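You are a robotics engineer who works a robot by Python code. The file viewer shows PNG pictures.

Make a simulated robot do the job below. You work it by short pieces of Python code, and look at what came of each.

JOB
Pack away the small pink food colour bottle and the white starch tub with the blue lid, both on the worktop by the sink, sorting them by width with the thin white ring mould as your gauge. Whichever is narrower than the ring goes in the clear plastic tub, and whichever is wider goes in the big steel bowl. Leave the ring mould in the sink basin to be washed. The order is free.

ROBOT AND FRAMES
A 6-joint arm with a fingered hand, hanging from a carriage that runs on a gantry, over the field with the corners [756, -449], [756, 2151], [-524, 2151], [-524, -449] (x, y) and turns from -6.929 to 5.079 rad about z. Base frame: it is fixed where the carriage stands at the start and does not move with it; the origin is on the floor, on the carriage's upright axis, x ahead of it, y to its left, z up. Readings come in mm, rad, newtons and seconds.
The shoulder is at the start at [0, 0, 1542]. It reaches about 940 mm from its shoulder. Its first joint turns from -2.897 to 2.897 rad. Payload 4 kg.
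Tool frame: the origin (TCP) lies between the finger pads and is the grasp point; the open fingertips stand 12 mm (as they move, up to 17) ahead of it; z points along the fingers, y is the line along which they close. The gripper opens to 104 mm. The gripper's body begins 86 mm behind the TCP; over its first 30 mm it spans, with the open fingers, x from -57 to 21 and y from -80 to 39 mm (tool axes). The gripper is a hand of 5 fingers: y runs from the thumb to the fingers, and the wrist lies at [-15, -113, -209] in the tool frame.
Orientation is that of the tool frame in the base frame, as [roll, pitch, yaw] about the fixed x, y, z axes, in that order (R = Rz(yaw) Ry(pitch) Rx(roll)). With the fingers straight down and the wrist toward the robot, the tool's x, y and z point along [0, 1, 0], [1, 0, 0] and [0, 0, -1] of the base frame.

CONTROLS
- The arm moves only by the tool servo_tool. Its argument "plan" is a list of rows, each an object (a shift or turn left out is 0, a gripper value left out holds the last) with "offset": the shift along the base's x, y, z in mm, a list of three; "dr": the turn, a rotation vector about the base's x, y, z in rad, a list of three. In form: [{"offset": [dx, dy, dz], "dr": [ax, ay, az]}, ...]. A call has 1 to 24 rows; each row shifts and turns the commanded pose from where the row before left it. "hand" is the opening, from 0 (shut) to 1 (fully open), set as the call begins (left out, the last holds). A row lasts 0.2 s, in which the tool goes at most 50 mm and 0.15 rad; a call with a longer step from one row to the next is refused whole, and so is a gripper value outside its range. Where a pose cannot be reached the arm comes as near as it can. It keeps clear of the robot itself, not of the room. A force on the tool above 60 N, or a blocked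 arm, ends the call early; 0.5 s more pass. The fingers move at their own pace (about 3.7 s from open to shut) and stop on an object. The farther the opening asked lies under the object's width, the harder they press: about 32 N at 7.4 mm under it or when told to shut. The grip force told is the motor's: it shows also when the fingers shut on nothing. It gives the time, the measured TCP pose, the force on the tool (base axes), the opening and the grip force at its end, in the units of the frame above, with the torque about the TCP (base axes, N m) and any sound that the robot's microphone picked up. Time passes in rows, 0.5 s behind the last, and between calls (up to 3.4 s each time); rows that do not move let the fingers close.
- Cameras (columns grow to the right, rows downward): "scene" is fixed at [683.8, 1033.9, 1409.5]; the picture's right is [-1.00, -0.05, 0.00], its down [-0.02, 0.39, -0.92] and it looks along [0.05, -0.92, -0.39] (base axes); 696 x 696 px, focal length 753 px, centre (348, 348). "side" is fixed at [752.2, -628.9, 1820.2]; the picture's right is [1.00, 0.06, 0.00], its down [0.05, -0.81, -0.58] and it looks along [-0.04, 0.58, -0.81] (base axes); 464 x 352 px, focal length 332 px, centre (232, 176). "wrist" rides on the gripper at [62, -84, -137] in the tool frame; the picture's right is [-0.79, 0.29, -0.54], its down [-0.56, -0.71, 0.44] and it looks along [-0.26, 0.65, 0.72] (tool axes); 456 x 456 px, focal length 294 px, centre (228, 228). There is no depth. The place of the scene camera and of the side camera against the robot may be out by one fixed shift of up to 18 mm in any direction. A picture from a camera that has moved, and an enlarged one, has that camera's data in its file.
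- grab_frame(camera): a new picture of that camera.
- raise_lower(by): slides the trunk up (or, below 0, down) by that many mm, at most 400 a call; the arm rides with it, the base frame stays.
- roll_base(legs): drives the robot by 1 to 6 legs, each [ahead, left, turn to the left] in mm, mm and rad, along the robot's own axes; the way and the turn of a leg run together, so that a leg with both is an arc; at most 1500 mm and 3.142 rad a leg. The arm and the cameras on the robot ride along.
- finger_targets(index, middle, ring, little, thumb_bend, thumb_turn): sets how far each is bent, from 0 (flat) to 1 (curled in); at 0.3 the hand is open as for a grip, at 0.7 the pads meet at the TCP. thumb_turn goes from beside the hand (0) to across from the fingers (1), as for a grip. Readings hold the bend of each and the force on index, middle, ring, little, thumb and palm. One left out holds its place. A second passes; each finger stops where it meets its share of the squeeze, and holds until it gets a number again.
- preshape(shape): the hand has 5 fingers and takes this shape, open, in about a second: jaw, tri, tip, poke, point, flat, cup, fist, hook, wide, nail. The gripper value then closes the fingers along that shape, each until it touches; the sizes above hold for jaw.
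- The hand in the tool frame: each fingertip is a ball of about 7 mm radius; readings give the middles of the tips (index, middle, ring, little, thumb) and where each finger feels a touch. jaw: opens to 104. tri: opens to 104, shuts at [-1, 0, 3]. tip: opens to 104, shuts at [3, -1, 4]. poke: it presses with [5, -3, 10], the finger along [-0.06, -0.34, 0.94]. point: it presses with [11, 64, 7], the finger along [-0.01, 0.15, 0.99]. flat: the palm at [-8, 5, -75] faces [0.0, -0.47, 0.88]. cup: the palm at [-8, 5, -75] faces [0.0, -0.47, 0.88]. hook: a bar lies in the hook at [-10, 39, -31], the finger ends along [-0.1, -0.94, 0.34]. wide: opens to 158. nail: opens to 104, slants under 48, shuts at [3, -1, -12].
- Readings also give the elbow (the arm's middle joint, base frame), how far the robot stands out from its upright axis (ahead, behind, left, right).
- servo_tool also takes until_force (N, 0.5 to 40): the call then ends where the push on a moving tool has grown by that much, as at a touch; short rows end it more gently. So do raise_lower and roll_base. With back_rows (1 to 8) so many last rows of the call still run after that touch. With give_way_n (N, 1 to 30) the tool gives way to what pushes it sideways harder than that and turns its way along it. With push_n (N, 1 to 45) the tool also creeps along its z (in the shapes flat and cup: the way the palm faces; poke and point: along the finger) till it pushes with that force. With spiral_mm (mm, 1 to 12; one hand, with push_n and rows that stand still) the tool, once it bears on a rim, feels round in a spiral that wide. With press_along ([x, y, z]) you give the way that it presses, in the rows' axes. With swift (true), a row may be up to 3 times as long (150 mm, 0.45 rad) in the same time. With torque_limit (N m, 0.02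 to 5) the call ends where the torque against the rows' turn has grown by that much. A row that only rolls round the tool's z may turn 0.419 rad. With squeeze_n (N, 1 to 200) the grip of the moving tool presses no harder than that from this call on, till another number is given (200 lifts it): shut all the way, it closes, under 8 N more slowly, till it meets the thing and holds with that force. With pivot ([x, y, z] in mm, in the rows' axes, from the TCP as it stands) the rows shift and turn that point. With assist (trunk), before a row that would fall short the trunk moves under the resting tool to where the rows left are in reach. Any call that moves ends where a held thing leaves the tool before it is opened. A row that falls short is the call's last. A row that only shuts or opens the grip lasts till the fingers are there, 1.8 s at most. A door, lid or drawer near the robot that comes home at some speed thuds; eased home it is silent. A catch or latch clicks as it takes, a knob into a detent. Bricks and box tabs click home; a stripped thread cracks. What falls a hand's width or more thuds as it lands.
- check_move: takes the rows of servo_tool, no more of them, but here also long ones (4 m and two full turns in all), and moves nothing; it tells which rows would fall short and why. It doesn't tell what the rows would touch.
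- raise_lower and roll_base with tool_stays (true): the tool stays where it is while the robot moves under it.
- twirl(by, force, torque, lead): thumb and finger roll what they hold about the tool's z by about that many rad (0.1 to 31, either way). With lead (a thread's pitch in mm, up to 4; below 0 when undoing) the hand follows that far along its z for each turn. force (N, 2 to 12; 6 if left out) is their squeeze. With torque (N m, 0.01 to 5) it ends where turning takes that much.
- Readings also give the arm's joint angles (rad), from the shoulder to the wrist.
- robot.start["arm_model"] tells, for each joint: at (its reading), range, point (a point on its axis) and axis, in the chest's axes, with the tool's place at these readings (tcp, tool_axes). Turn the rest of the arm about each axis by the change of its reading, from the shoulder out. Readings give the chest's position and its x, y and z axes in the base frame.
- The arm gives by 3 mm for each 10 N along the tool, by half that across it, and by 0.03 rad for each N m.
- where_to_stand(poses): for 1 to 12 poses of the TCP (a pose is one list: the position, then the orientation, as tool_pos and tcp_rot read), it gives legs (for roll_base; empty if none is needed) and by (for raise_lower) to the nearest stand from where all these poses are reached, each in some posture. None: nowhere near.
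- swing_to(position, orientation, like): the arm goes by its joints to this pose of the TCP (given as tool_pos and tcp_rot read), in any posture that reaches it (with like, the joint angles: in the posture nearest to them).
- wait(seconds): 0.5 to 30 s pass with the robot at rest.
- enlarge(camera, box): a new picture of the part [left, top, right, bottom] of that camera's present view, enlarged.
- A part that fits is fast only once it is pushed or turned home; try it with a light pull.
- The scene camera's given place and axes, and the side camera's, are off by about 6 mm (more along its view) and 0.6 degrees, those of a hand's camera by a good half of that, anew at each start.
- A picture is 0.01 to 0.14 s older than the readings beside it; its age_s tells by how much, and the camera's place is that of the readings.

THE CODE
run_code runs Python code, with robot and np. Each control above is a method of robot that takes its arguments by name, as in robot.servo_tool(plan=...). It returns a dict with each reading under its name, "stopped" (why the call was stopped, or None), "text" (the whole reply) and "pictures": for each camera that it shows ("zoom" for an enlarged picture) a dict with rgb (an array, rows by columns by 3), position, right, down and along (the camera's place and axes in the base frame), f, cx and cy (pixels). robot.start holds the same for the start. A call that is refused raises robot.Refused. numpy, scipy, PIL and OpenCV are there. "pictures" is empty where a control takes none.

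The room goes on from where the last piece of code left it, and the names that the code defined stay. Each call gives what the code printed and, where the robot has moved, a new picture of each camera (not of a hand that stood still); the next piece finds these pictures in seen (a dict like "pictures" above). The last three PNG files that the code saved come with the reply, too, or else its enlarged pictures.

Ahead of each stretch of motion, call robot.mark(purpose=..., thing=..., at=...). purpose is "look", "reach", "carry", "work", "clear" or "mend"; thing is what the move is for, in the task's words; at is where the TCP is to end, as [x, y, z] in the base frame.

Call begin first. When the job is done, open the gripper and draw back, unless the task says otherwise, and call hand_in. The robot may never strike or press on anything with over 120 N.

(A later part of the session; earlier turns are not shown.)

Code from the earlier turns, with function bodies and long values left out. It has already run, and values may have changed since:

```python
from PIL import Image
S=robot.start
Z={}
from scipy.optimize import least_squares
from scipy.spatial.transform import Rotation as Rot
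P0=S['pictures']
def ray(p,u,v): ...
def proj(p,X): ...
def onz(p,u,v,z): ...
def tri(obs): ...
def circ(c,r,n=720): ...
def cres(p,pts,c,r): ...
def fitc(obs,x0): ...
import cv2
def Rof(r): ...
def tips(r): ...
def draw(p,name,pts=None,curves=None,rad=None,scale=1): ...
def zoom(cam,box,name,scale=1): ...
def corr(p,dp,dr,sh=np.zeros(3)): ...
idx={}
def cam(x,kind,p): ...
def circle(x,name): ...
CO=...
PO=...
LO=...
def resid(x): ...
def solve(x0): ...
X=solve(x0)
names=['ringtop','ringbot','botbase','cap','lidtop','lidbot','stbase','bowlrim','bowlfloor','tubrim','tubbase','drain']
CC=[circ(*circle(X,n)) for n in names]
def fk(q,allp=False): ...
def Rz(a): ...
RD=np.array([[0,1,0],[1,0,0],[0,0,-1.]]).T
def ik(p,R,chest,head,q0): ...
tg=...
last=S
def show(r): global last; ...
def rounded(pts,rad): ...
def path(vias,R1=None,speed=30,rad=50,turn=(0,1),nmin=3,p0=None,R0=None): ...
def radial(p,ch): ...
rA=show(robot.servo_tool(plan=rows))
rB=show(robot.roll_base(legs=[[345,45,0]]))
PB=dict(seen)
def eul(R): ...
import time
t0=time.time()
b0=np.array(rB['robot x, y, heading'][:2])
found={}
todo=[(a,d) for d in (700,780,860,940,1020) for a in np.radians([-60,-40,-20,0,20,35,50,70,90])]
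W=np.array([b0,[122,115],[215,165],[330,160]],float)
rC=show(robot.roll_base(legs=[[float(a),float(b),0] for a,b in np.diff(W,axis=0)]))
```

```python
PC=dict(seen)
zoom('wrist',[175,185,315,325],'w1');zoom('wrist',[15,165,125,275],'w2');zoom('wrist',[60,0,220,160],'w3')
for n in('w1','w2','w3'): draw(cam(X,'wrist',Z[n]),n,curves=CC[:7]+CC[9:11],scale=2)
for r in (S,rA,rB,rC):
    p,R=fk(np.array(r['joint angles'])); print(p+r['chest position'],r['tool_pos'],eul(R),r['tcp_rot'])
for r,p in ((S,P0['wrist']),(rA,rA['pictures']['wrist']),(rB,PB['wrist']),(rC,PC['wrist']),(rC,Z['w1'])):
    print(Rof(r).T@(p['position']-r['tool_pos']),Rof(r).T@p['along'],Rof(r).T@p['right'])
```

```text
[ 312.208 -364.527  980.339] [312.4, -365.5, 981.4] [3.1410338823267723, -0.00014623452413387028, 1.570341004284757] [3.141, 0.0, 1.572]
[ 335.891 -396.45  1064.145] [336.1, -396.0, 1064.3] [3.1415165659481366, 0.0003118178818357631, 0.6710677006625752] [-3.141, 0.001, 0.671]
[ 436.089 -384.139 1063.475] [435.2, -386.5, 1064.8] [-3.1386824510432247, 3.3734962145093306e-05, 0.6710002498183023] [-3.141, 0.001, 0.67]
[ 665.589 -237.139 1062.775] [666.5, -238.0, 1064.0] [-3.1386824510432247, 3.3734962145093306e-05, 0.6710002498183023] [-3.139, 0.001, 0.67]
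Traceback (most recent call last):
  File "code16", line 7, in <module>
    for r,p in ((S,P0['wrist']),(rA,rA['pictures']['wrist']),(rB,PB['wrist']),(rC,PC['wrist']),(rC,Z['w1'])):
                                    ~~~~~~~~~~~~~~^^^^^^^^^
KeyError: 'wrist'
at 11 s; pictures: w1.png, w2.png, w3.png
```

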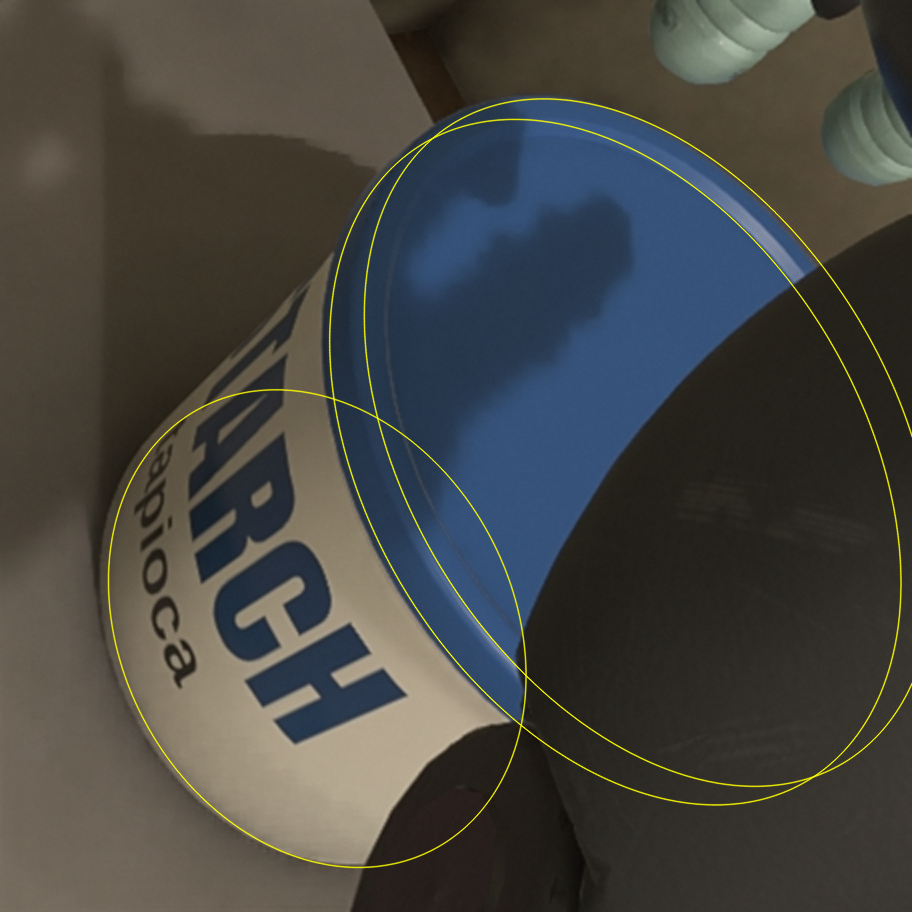

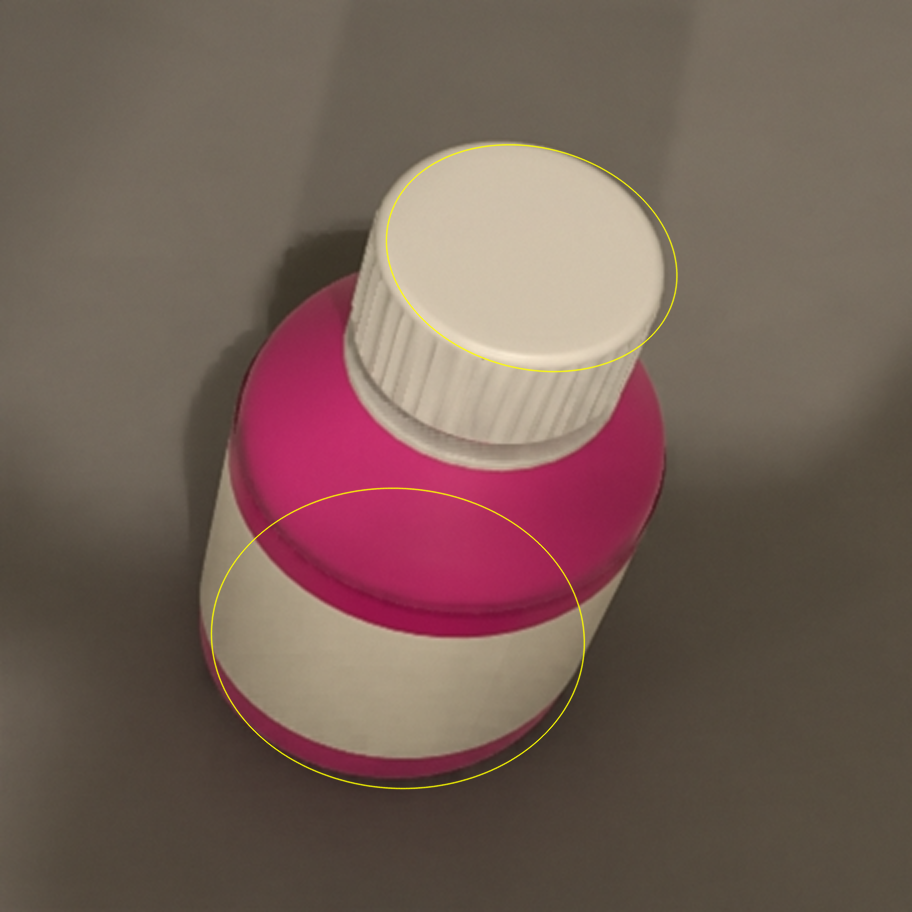

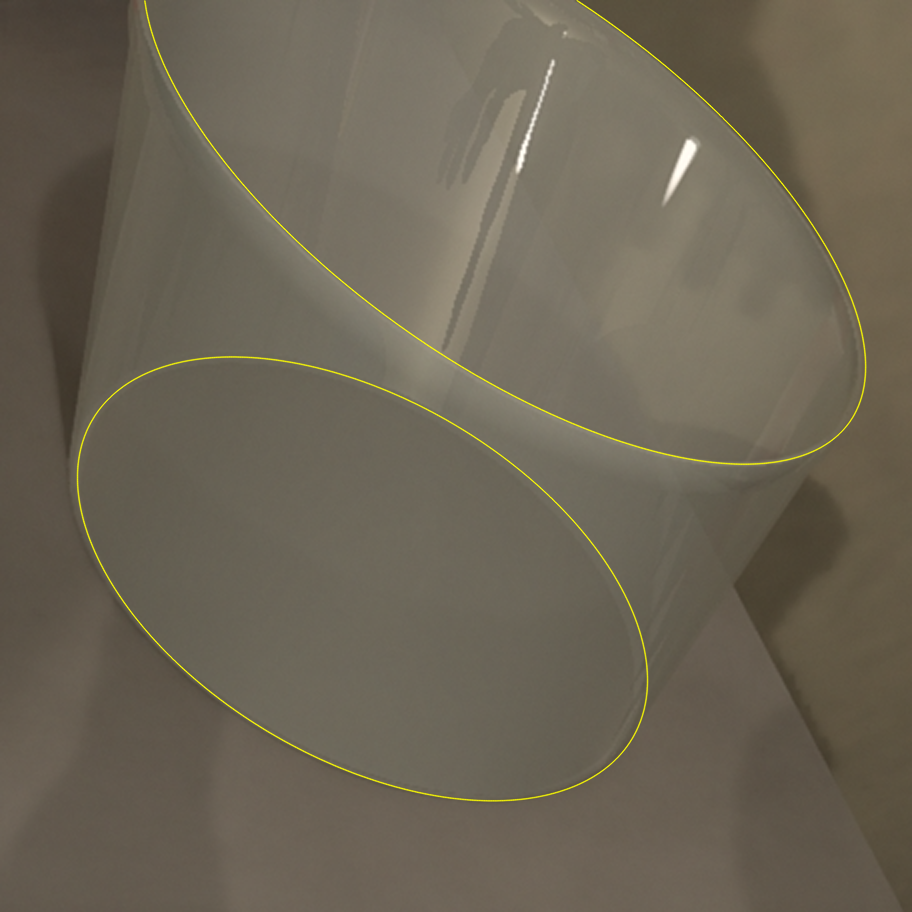

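```python
h=lambda L:[(a/2,b/2) for a,b in L]
CO+=[('wrist',Z['w1'],'lidtop',h([(535,95),(650,122),(740,184),(810,258)])),
 ('wrist',Z['w1'],'lidbot',h([(322,340),(345,470),(400,590),(505,716)])),
 ('wrist',Z['w1'],'stbase',h([(101,580),(135,710),(220,815),(350,864)])),
 ('wrist',Z['w2'],'cap',h([(374,238),(495,141),(664,272),(420,166),(610,178)])),
 ('wrist',Z['w2'],'botbase',h([(390,779),(270,744),(510,746),(204,650)])),
 ('wrist',Z['w3'],'tubrim',h([(137,5),(859,360),(740,461),(700,103),(300,249)])),
 ('wrist',Z['w3'],'tubbase',h([(70,480),(490,800),(200,690),(600,762)]))]
LO+=[('wrist',Z['w3'],'end',h([(737,590),(898,905)])),('wrist',PC['wrist'],'front',[(104,455),(186,402)]),
     ('side',Z['c1'],'end',h([(400,447),(920,482)])),('side',Z['c1'],'front',h([(238,2),(180,410)]))]
PO=[o if not(o[0]=='wrist') else o[:4]+(3.0,) for o in PO]
PO+=[('wrist',PB['wrist'],'corner',(141,186),2)]
X=solve(X); CC=[circ(*circle(X,n)) for n in names]
tz=X[idx['tz']][0]; st=X[idx['st']]
ch=np.array(last['chest position'])
yaw=radial(st[:2]+[4,3],ch); Rg=Rz(yaw)@RD
G=np.r_[st[:2],tz+st[3]-8.5]+5*Rg[:,0]; print(G,yaw)
rows,Pp=path([G+[0,0,52],G],Rg,speed=22,rad=36,turn=(0,0.7)); print(Pp)
print(robot.check_move(plan=rows)['text'])
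```

```text
sh [-7.6  2.1  7.2] [3.7 4.2 3.7]
scene [  4.6   0.1   6.5   4.2 -11.4  -5.2] [4.2 3.4 4.8 1.3 2.2 1.3]
side [ 2.6 -3.3 -1.6  4.6  2.4 -2.2] [3.7 4.  3.9 2.  1.9 2.2]
wrist [-1.8  3.5 -6.9 -2.5  0.7  3.6] [1.  1.2 1.4 2.  2.  1.9]
tz [910.4] [1.]
ring [754.1 -88.4  40.1  12.7] [1.1 1.3 0.3 0.5]
bot [ 773.1 -199.5   19.2   86.2   11.7] [0.9 1.1 0.3 0.6 0.2]
st [ 677.7 -354.8   57.1  100.7   91.7   46.7] [0.7 0.8 0.2 0.4 0.4 0.3]
bowl [995.  -39.1 129.3 124.4  55.9] [1.4 1.7 0.4 0.5 0.4]
tub [ 957.7 -337.6   73.1  106.9   68. ] [1.1 1.3 0.2 0.4 0.3]
corner [ 592.8 -448.5    1.1] [0.7 0.8 2.2]
drain [934.4 349.1 743.2  45.8] [1.9 2.3 1.6 0.3]
spout [ 949.3  349.5 1117.5] [2.4 3.3 2. ]
rms 0.983566551677362 big [(81, np.float64(-3.2)), (113, np.float64(-4.6)), (189, np.float64(-3.4)), (190, np.float64(-7.0)), (200, np.float64(3.9))] 226
[ 681.915 -352.111 1002.567] -0.9948071664450576
[[ 666.5   -238.    1064.   ]
 [ 667.182 -243.045 1063.583]
 [ 669.044 -256.829 1062.443]
 [ 671.587 -275.658 1060.887]
 [ 674.221 -295.152 1059.275]
 [ 676.854 -314.645 1057.664]
 [ 679.415 -333.601 1053.282]
 [ 681.306 -347.601 1040.009]
 [ 681.9   -351.999 1021.628]
 [ 681.915 -352.111 1007.675]
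 [ 681.915 -352.111 1002.567]]
every row is in reach
fingertips at the last pose, as now bent (base frame): [[740.0, -417.0, 1020.0], [720.0, -431.0, 1019.0], [700.0, -444.0, 1023.0], [674.0, -451.0, 1043.0], [636.0, -283.0, 1017.0]]
at 11 s; pictures: scene, wrist, side
```

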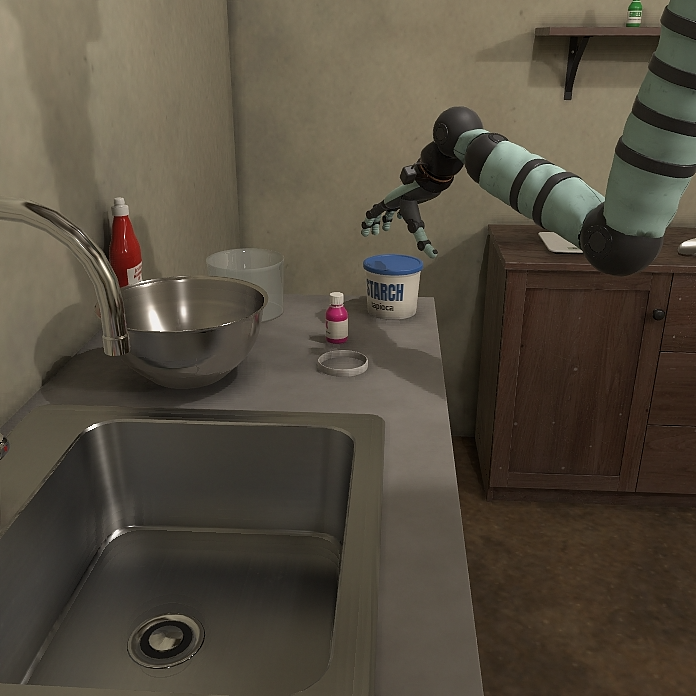

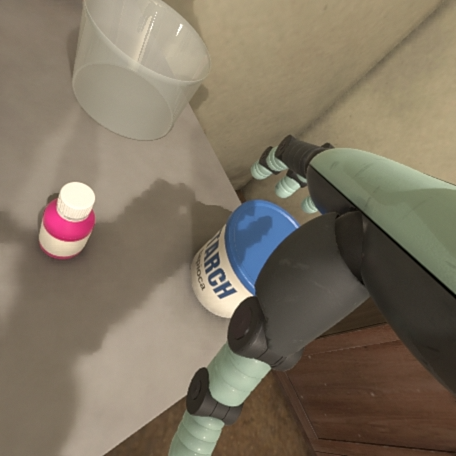

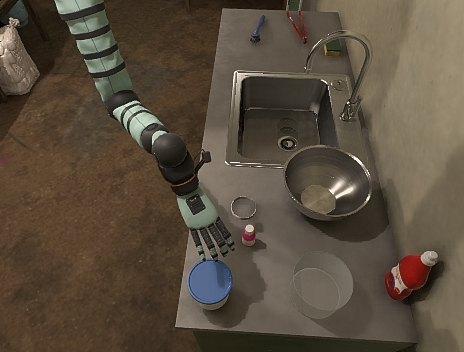

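```python
robot.mark(purpose='reach',thing='white starch tub with the blue lid',at=[float(v) for v in G])
rD=show(robot.servo_tool(plan=rows,hand=0.9))
print(tips(rD), np.linalg.norm(tips(rD)[:,:2]-st[:2],axis=1))
zoom('scene',[335,205,455,325],'a1');zoom('side',[170,235,260,315],'a2',2)
draw(cam(X,'scene',Z['a1']),'a1',tips(rD),rad=7);draw(cam(X,'side',Z['a2']),'a2',tips(rD),rad=7,scale=2)
```

```text
{'stopped': None, 'clock': 13.8, 'tool_pos': [682.7, -353.5, 1002.6], 'tcp_rot': [-3.141, -0.002, 0.576], 'wrist_force': [0.0, -0.2, -0.4], 'moment': [0.02, -0.02, -0.01], 'gripper_width': 140.5, 'grasp_force': 0.0, 'shape': 'wide', 'bend': [0.18, 0.19, 0.17, 0.08, 0.0, 0.96], 'finger forces': [0.0, 0.0, 0.0, 0.0, 0.1, 0.0], 'fingertips': [[12.6, 77.2, -10.6], [-10.4, 78.1, -8.7], [-33.3, 78.6, -12.4], [-58.0, 69.2, -28.4], [0.5, -78.9, -9.6]], 'joint angles': [0.997, 0.398, 0.0, 1.297, -0.007, -1.049, 0.007], 'chest position': [331.5, 160.4, 1540.6], 'robot x, y, heading': [334.6, 155.1, 0.004]}
{"joints allow a turn about the tool's z of": [1.222, -1.047], 'stops so far': 1}
[[ 735.301 -411.398 1013.179]
 [ 716.505 -424.677 1011.233]
 [ 697.568 -437.575 1014.887]
 [ 671.712 -443.17  1030.843]
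 [ 640.131 -287.074 1012.248]] [80.714 79.888 85.087 88.54  77.489]
at 14 s; pictures: scene, wrist, side, a1.png, a2.png
```

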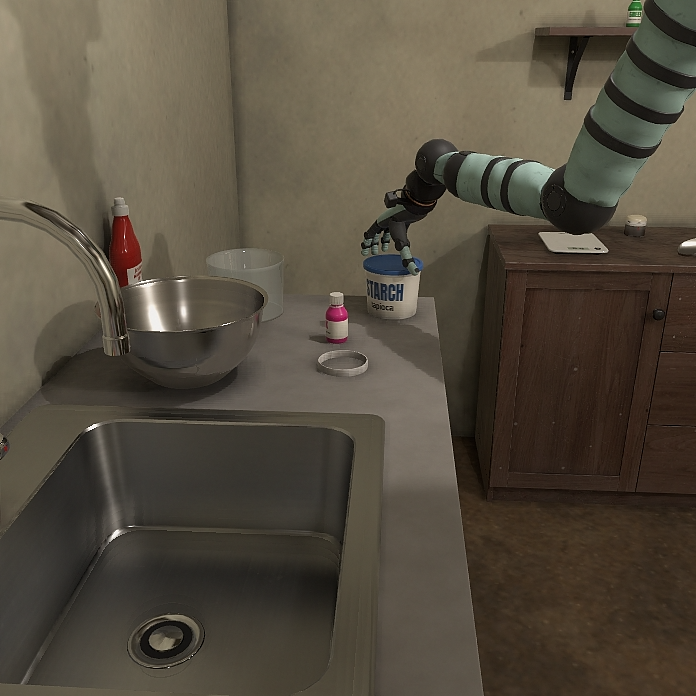

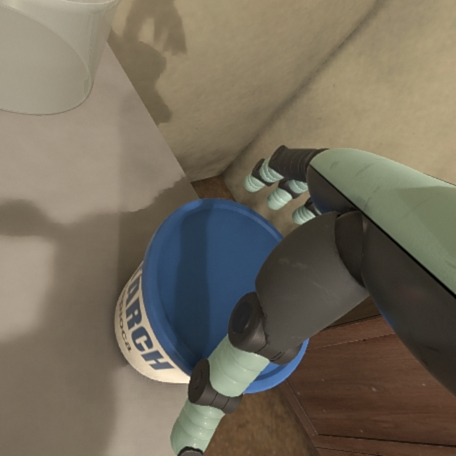

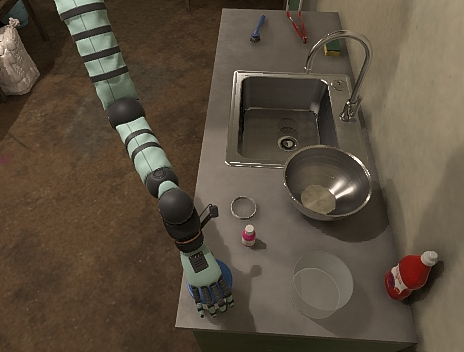

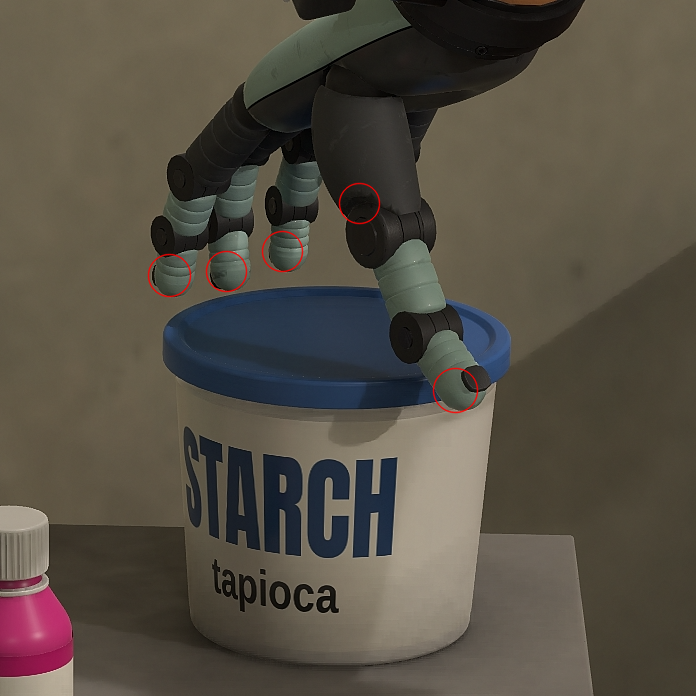

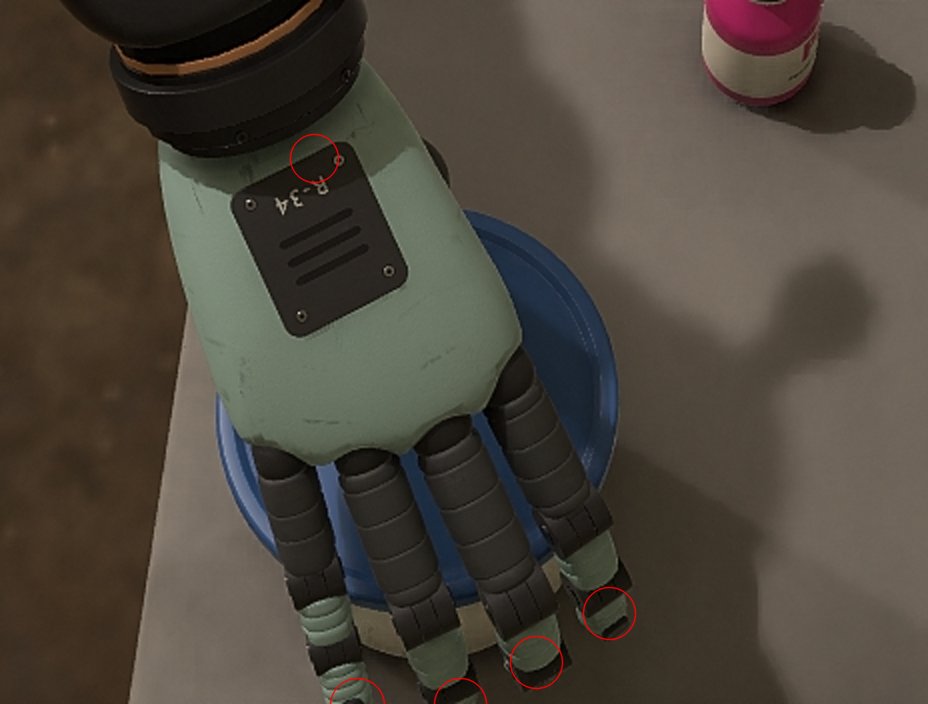

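```python
ZR={'offset':[0,0,0]}
rE=show(robot.servo_tool(plan=[ZR]*2,hand=0.58,squeeze_n=26))
print(rE['text'])
print(tips(rE), np.linalg.norm(tips(rE)[:,:2]-st[:2],axis=1))
zoom('scene',[335,205,455,325],'a1');zoom('side',[170,250,260,330],'a2',2)
draw(cam(X,'scene',Z['a1']),'a1',tips(rE),rad=7,curves=CC[4:7])
```

```text
{'stopped': None, 'clock': 15.5, 'tool_pos': [682.0, -353.5, 1006.7], 'tcp_rot': [-3.141, -0.002, 0.576], 'wrist_force': [-0.3, 1.4, 5.4], 'moment': [0.15, 0.0, 0.06], 'gripper_width': 106.8, 'grasp_force': 26.4, 'shape': 'wide', 'bend': [0.3, 0.3, 0.33, 0.37, 0.35, 0.98], 'finger forces': [21.4, 9.6, 3.5, 0.0, 35.0, 0.0], 'fingertips': [[11.0, 59.6, 2.7], [-9.7, 60.3, 3.3], [-31.0, 55.6, 0.3], [-53.1, 48.8, -15.0], [0.3, -64.5, 0.5]], 'joint angles': [0.998, 0.4, 0.0, 1.302, -0.009, -1.054, 0.009], 'chest position': [331.5, 160.3, 1540.7], 'robot x, y, heading': [334.6, 155.2, 0.004]}
{'mean force': [-0.24, 0.58, 1.75], 'touch': [[10.1, 52.3, -5.0], [-9.7, 55.0, 2.7], [-29.6, 51.3, -0.5], None, [0.2, -58.2, -5.2]], "joints allow a turn about the tool's z of": [1.222, -1.047], 'stops so far': 1}
clock: 15.5
tool_pos: [682.0, -353.5, 1006.7]
tcp_rot: [-3.141, -0.002, 0.576]
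wrist_force: [-0.3, 1.4, 5.4]
mean force: [-0.24, 0.58, 1.75]
moment: [0.15, 0.0, 0.06]
gripper_width: 106.8
grasp_force: 26.4
shape: wide
bend: [0.3, 0.3, 0.33, 0.37, 0.35, 0.98]
finger forces: [21.4, 9.6, 3.5, 0.0, 35.0, 0.0]
fingertips: [[11.0, 59.6, 2.7], [-9.7, 60.3, 3.3], [-31.0, 55.6, 0.3], [-53.1, 48.8, -15.0], [0.3, -64.5, 0.5]]
touch: [[10.1, 52.3, -5.0], [-9.7, 55.0, 2.7], [-29.6, 51.3, -0.5], -, [0.2, -58.2, -5.2]]
joint angles: [0.998, 0.4, 0.0, 1.302, -0.009, -1.054, 0.009]
elbow: [430.0, 6.0, 1209.2]
joints allow a turn about the tool's z of: [1.222, -1.047]
trunk travel left (down, up): [-572.0, 26.0]
robot x, y, heading: [334.6, 155.2, 0.004]
stands out: [403.0, 98.0, 98.0, 592.0]
chest position: [331.5, 160.3, 1540.7]
chest axes: [[1.0, 0.0, 0.0001], [0.0, 1.0, -0.0002], [-0.0001, 0.0002, 1.0]]
stops so far: 1
[[ 723.691 -397.488 1003.987]
 [ 706.713 -409.349 1003.345]
 [ 686.286 -417.013 1006.305]
 [ 664.028 -423.372 1021.565]
 [ 647.121 -299.243 1006.239]] [62.71  61.744 62.766 69.892 63.457]
at 15 s; pictures: scene, wrist, side, a2.png, a1.png
```

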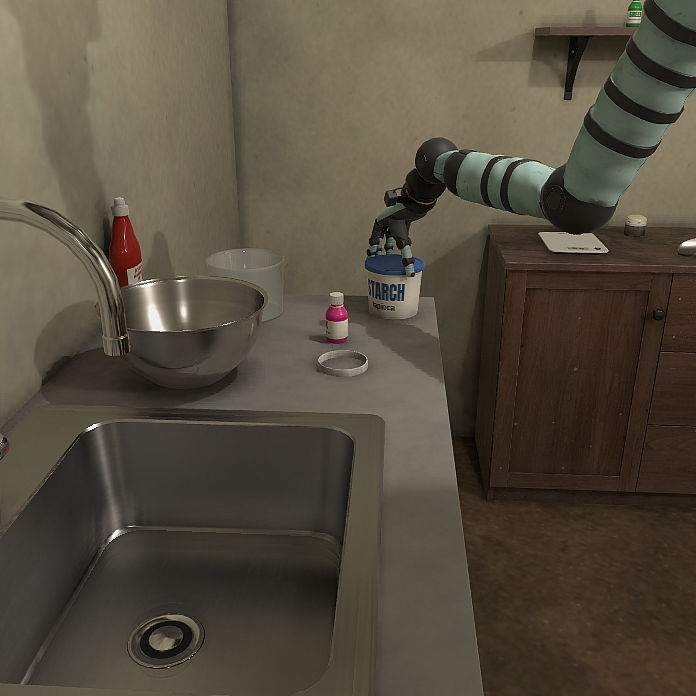

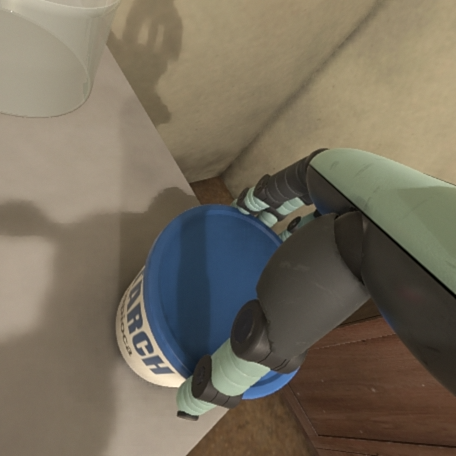

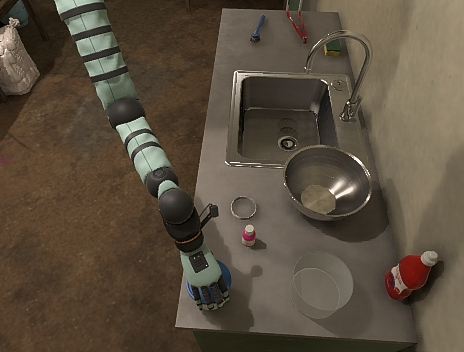

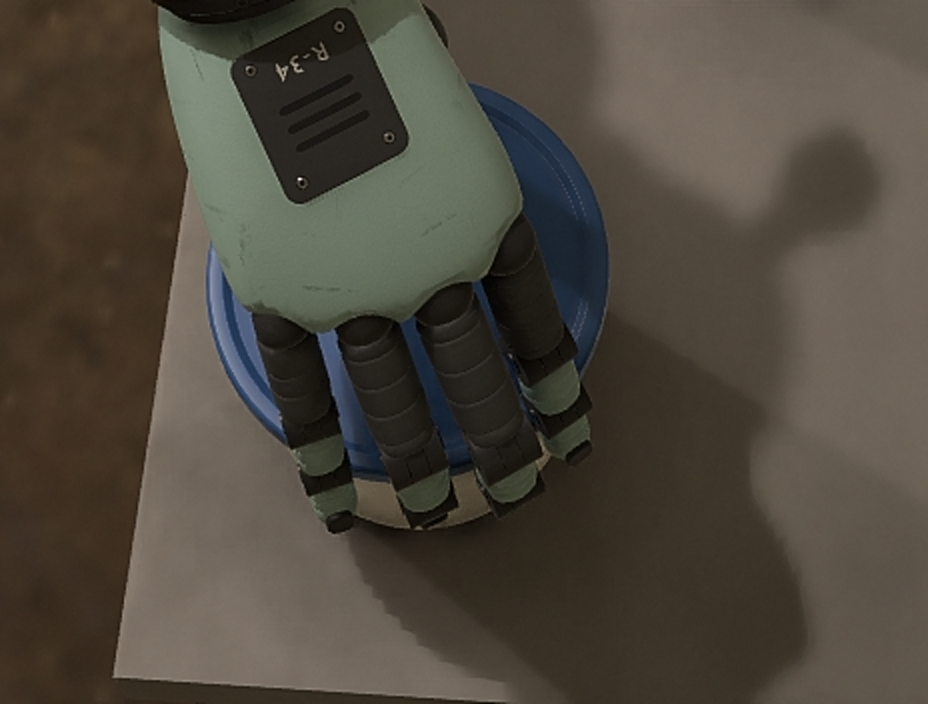

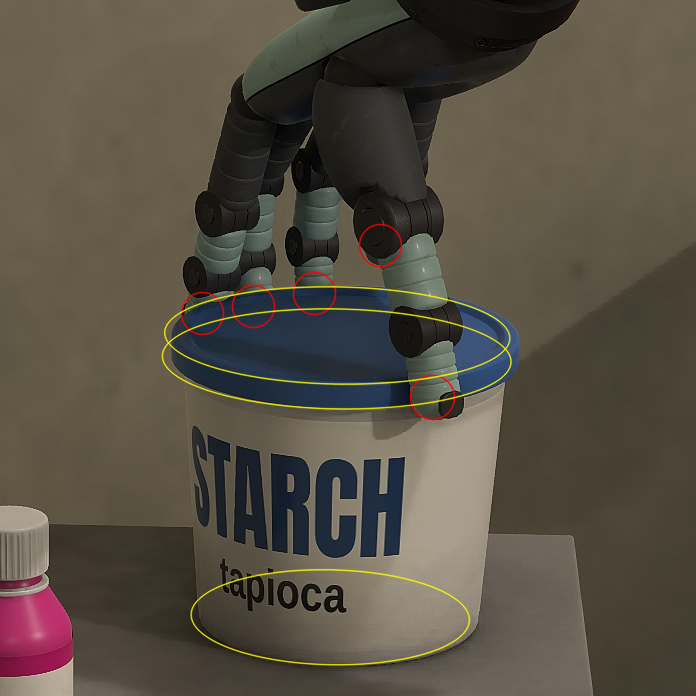

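```python
PE=dict(seen)
bw=X[idx['bowl']]
robot.mark(purpose='carry',thing='white starch tub with the blue lid',at=[float(bw[0]),float(bw[1]+5),1008.])
p=np.array(last['tool_pos'])
rows,Pp=path([p+[0,0,36]],None,speed=10)
rF=show(robot.servo_tool(plan=rows))
zoom('scene',[335,195,455,315],'a1');zoom('wrist',[100,190,330,420],'a2',2)
```

```text
{'stopped': 'stopped in row 5: the held thing left the tool; the commanded pose is now the measured one', 'clock': 17.0, 'tool_pos': [682.5, -352.4, 1039.1], 'tcp_rot': [-3.14, -0.004, 0.574], 'wrist_force': [-0.2, 0.0, -0.1], 'moment': [0.01, 0.0, 0.01], 'gripper_width': 55.4, 'grasp_force': 0.1, 'shape': 'wide', 'bend': [0.48, 0.48, 0.48, 0.48, 0.49, 1.0], 'finger forces': [0.0, 0.0, 0.0, 0.0, 0.1, 0.0], 'fingertips': [[9.3, 35.1, 4.0], [-10.6, 33.8, 4.4], [-28.8, 35.9, 0.1], [-51.6, 35.8, -12.5], [0.1, -36.5, 2.9]], 'joint angles': [0.997, 0.405, 0.0, 1.395, -0.007, -1.155, 0.007], 'chest position': [331.5, 160.5, 1540.6], 'robot x, y, heading': [334.6, 155.1, 0.004]}
{"joints allow a turn about the tool's z of": [0.0, -1.047], 'stops so far': 1, 'stopped in row 5': 'the held thing left the tool; the commanded pose is now the measured one'}
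at 17 s; pictures: scene, wrist, side, a1.png, a2.png
```

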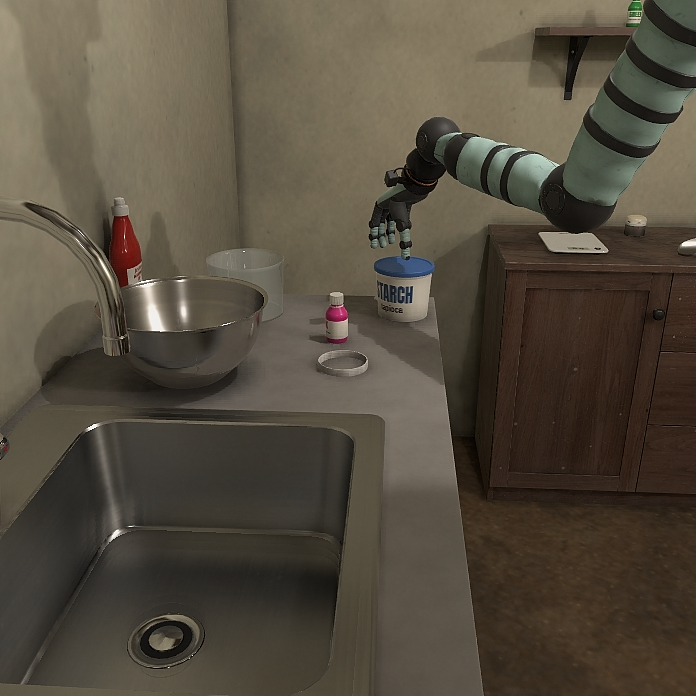

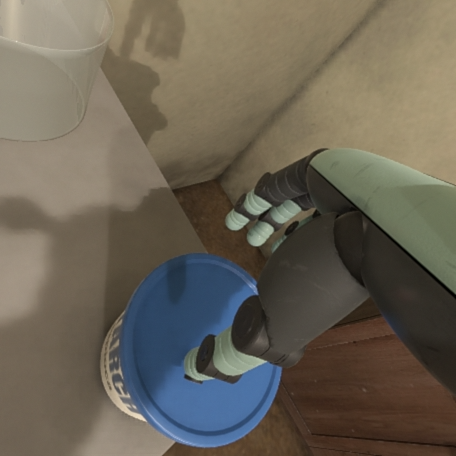

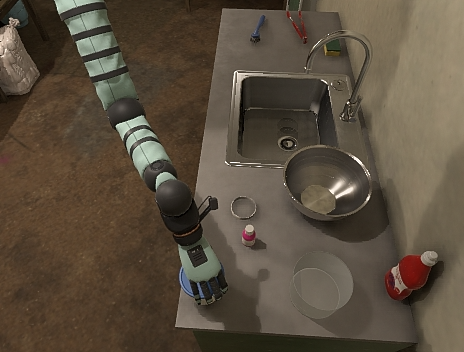

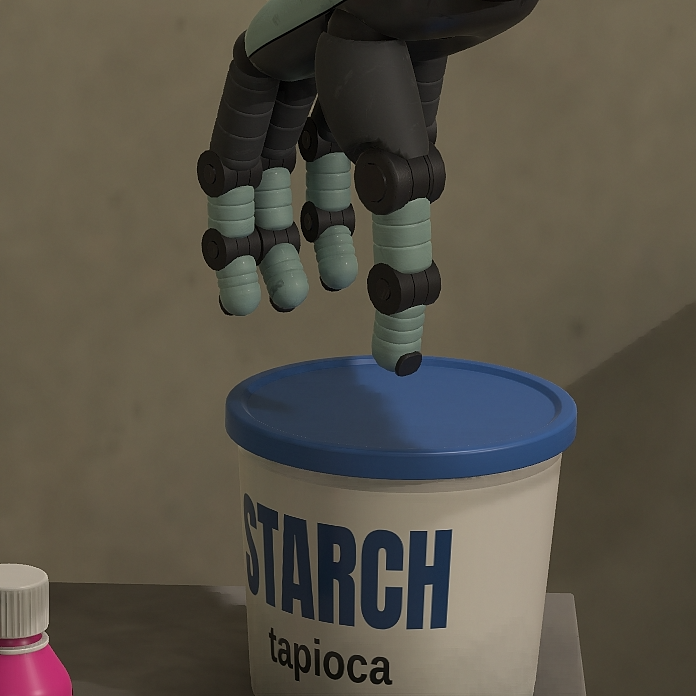

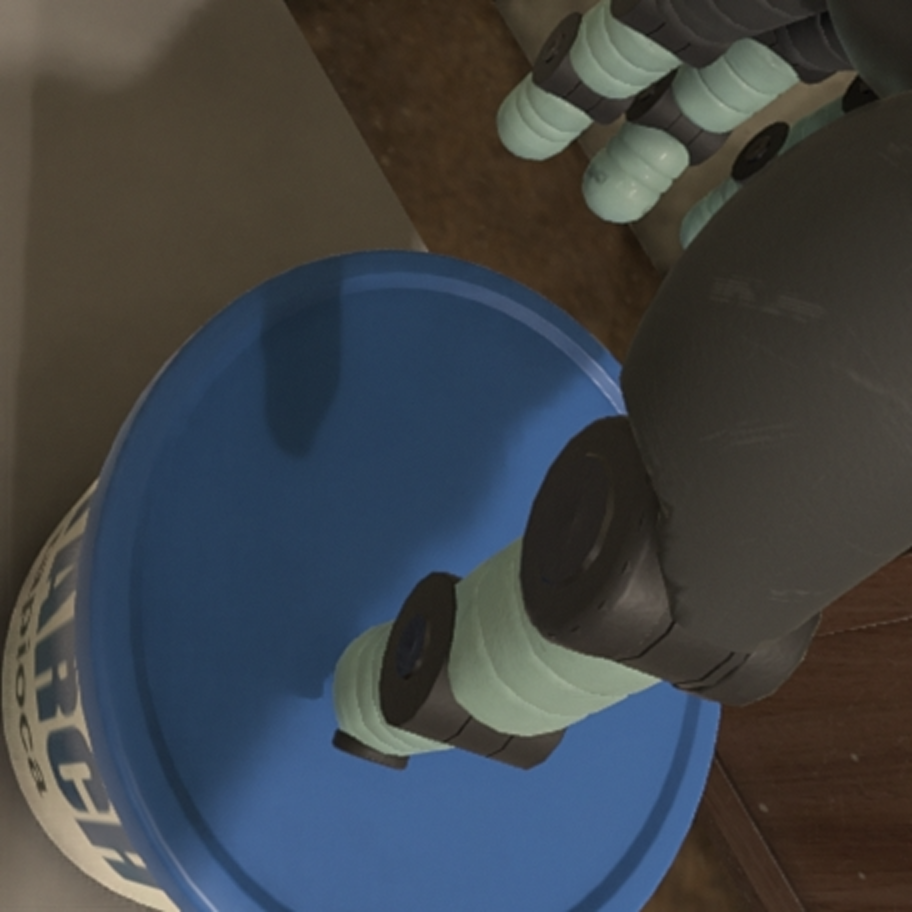

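```python
PF=dict(seen)
print(rF['text'])
zoom('scene',[360,246,444,330],'t4')
def fit_xy(obs,c0):
    def f(c):
        out=[]
        for kind,p,z,r,pts in obs:
            q=cam(X,kind,p)
            for u,v in pts:
                d=onz(q,u,v,z)-np.r_[c,z]; nrm=d/np.linalg.norm(d); o,dr=ray(q,u,v); m=np.cross(dr,np.cross([0,0,1],nrm)); m/=np.linalg.norm(m)
                out.append((np.linalg.norm(d)-r)*abs(m@nrm))
        return out
    r=least_squares(f,c0); return r.x,r.fun
c,res=fit_xy([('wrist',Z['a2'],tz+st[3]-1,st[2]-0.7,h([(390,250),(520,284),(610,358),(719,720),(690,830),(630,898)])),
 ('wrist',Z['a2'],tz+st[4],st[2],h([(78,650),(110,830),(100,485)])),
 ('scene',Z['a1'],tz+st[3]-1,st[2]-.7,[(226,402),(577,402),(450,359)]),('scene',Z['a1'],tz+st[4],st[2],[(400,480)])],st[:2])
print(c,res,'shift in tool axes',Rg.T@np.r_[c-st[:2],0])
def tool_pt(r,p,u,v,x):
    q=cam(X,'wrist',p);o,d=ray(q,u,v);R=Rof(r);o=R.T@(o-r['tool_pos']);d=R.T@d
    return o+d*(x-o[0])/d[0]
ims=[]
for r,p in((S,P0['wrist']),(rC,PC['wrist']),(rE,PE['wrist']),(rF,PF['wrist'])):
    ims.append(cv2.resize(np.asarray(p['rgb']).astype(np.uint8)[120:456,150:330],None,fx=3,fy=3,interpolation=cv2.INTER_CUBIC))
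Image.fromarray(np.hstack(ims)).save('cmp.png')
ims=[cv2.resize(np.asarray(p['rgb']).astype(np.uint8)[190:330,345:445],None,fx=6,fy=6,interpolation=cv2.INTER_CUBIC) for p in (PC['scene'],PE['scene'],PF['scene'])]
Image.fromarray(np.hstack(ims)).save('cmp2.png')
```

```text
clock: 17.0
tool_pos: [682.5, -352.4, 1039.1]
tcp_rot: [-3.14, -0.004, 0.574]
wrist_force: [-0.2, 0.0, -0.1]
moment: [0.01, 0.0, 0.01]
gripper_width: 55.4
grasp_force: 0.1
shape: wide
bend: [0.48, 0.48, 0.48, 0.48, 0.49, 1.0]
finger forces: [0.0, 0.0, 0.0, 0.0, 0.1, 0.0]
fingertips: [[9.3, 35.1, 4.0], [-10.6, 33.8, 4.4], [-28.8, 35.9, 0.1], [-51.6, 35.8, -12.5], [0.1, -36.5, 2.9]]
joint angles: [0.997, 0.405, 0.0, 1.395, -0.007, -1.155, 0.007]
elbow: [429.5, 4.9, 1210.8]
joints allow a turn about the tool's z of: [0.0, -1.047]
trunk travel left (down, up): [-572.0, 26.0]
robot x, y, heading: [334.6, 155.1, 0.004]
stands out: [397.0, 98.0, 98.0, 585.0]
chest position: [331.5, 160.5, 1540.6]
chest axes: [[1.0, 0.0, 0.0], [0.0, 1.0, 0.0], [0.0, 0.0, 1.0]]
stops so far: 1
stopped in row 5: the held thing left the tool; the commanded pose is now the measured one
[ 656.43  -341.657] [ 0.147  0.052 -0.384  0.486  0.837 -1.508 -0.56   1.335 -0.66   0.767  0.606  0.182 -0.203] shift in tool axes [-10.679 -22.648   0.   ]
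at 17 s; pictures: t4.png, cmp2.png
```

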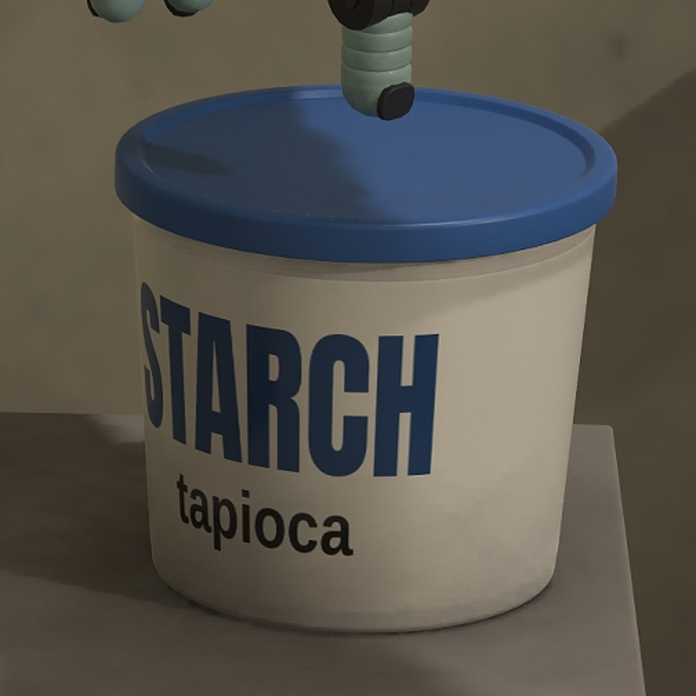

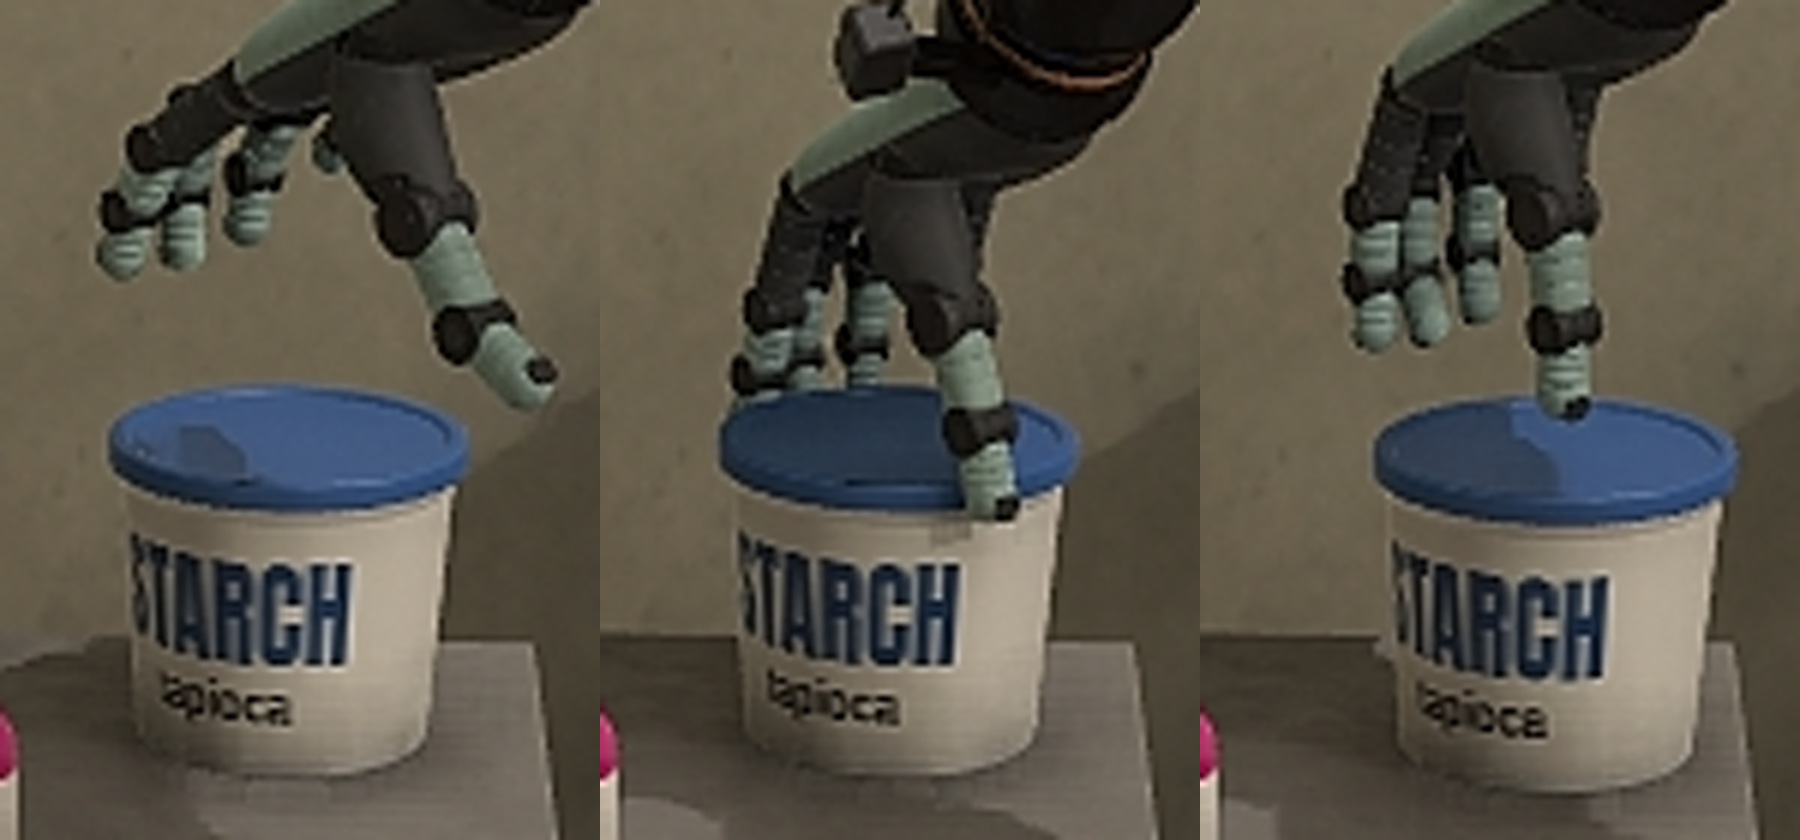

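View /workdir/runs/start0/cmp.png

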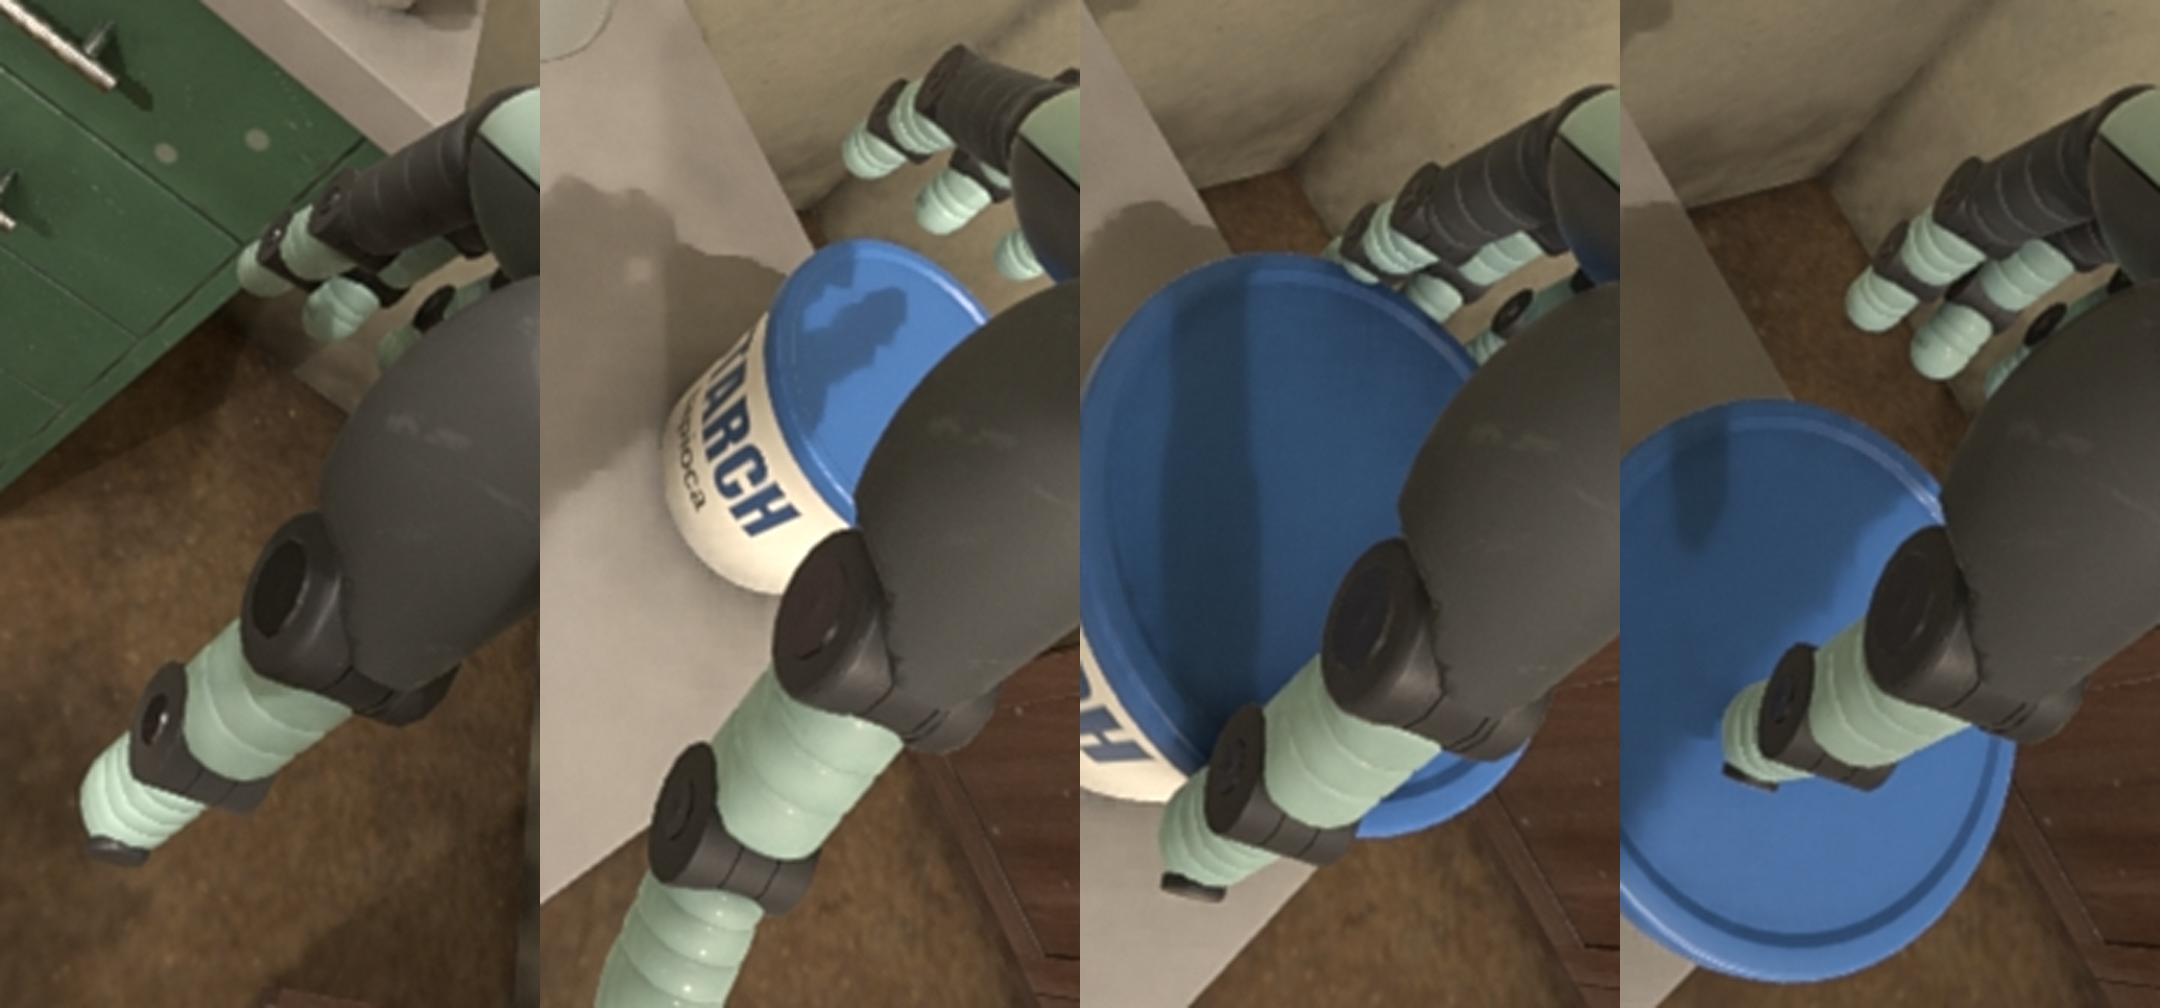

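```python
st2=c.copy()
D={'jaw':(S,P0['wrist'],[(283,588),(158,716),(332,205),(275,240)]),'wide':(rC,PC['wrist'],[(280,610),(140,812),(403,85),(348,110)]),
 'loaded':(rE,PE['wrist'],[(286,617),(154,762),(336,198),(278,230)]),'now':(rF,PF['wrist'],[(291,603),(166,697),(338,192),(270,252)])}
# disc faces in the present pose, from wrist + scene
qs=cam(X,'scene',Z['a1']);qw=cam(X,'wrist',Z['a2']);R=Rof(rF)
for nm,a,b in [('tMCP',(373,187),(588,508)),('tIP',(382,291),(418,650)),('iPIP',(209,174),(556,52)),('ttip',(399,350),(385,695)),('itip',(239,294),(535,122)),('mtip',(287,289),(622,186)),('rDIP',(311,222),(760,152))]:
    Xp,e=tri([(qs,*a),(qw,b[0]/2,b[1]/2)]); print(nm,R.T@(Xp-rF['tool_pos']),e)
for k,(r,p,L) in D.items():
    Q=[tool_pt(r,p,150+u/3,120+v/3,x) for (u,v),x in zip(L,(12,10,17,17))]
    ft=np.array(r['fingertips'])
    ang=lambda a,b,s:round(float(np.degrees(np.arctan2(s*(b[1]-a[1]),b[2]-a[2]))),1)
    print(k,'thumb',Q[0][1:],Q[1][1:],ft[4][1:],ang(Q[0],Q[1],-1),ang(Q[1],ft[4],-1),'| index',Q[2][1:],Q[3][1:],ft[0][1:],ang(Q[2],Q[3],1),ang(Q[3],ft[0],1))
draw(Z['h1'],'h1',scale=2)
```

```text
tMCP [ 10.362 -43.316 -49.942] [0.34 0.34]
tIP [  9.358 -51.251 -18.834] [1.786 1.786]
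iPIP [ 29.772  16.994 -42.26 ] [3.932 3.932]
ttip [  2.347 -51.187   1.101] [1.707 1.707]
itip [ 7.082 45.206  4.778] [1.929 1.929]
mtip [-13.882  47.406   6.593] [1.161 1.161]
rDIP [-28.778  56.59  -12.436] [0.955 0.955]
jaw thumb [-41.134 -49.25 ] [-53.385 -21.662] [-59.1   2.1] 23.9 13.5 | index [ 43.512 -36.056] [ 50.39  -13.412] [57.3  3.6] 16.9 22.1
wide thumb [-45.426 -52.183] [-66.301 -28.698] [-84.2 -13.8] 41.6 50.2 | index [ 65.189 -53.089] [ 80.853 -30.955] [ 84.7 -16.6] 35.3 15.0
loaded thumb [-47.715 -53.239] [-61.338 -26.872] [-64.5   0.5] 27.3 6.6 | index [ 39.717 -39.478] [ 49.036 -16.08 ] [59.6  2.7] 21.7 29.4
now thumb [-46.323 -52.908] [-52.931 -23.311] [-36.5   2.9] 12.6 -32.1 | index [ 42.815 -38.248] [ 42.273 -15.192] [35.1  4. ] -1.3 -20.5
at 17 s; pictures: h1.png
```

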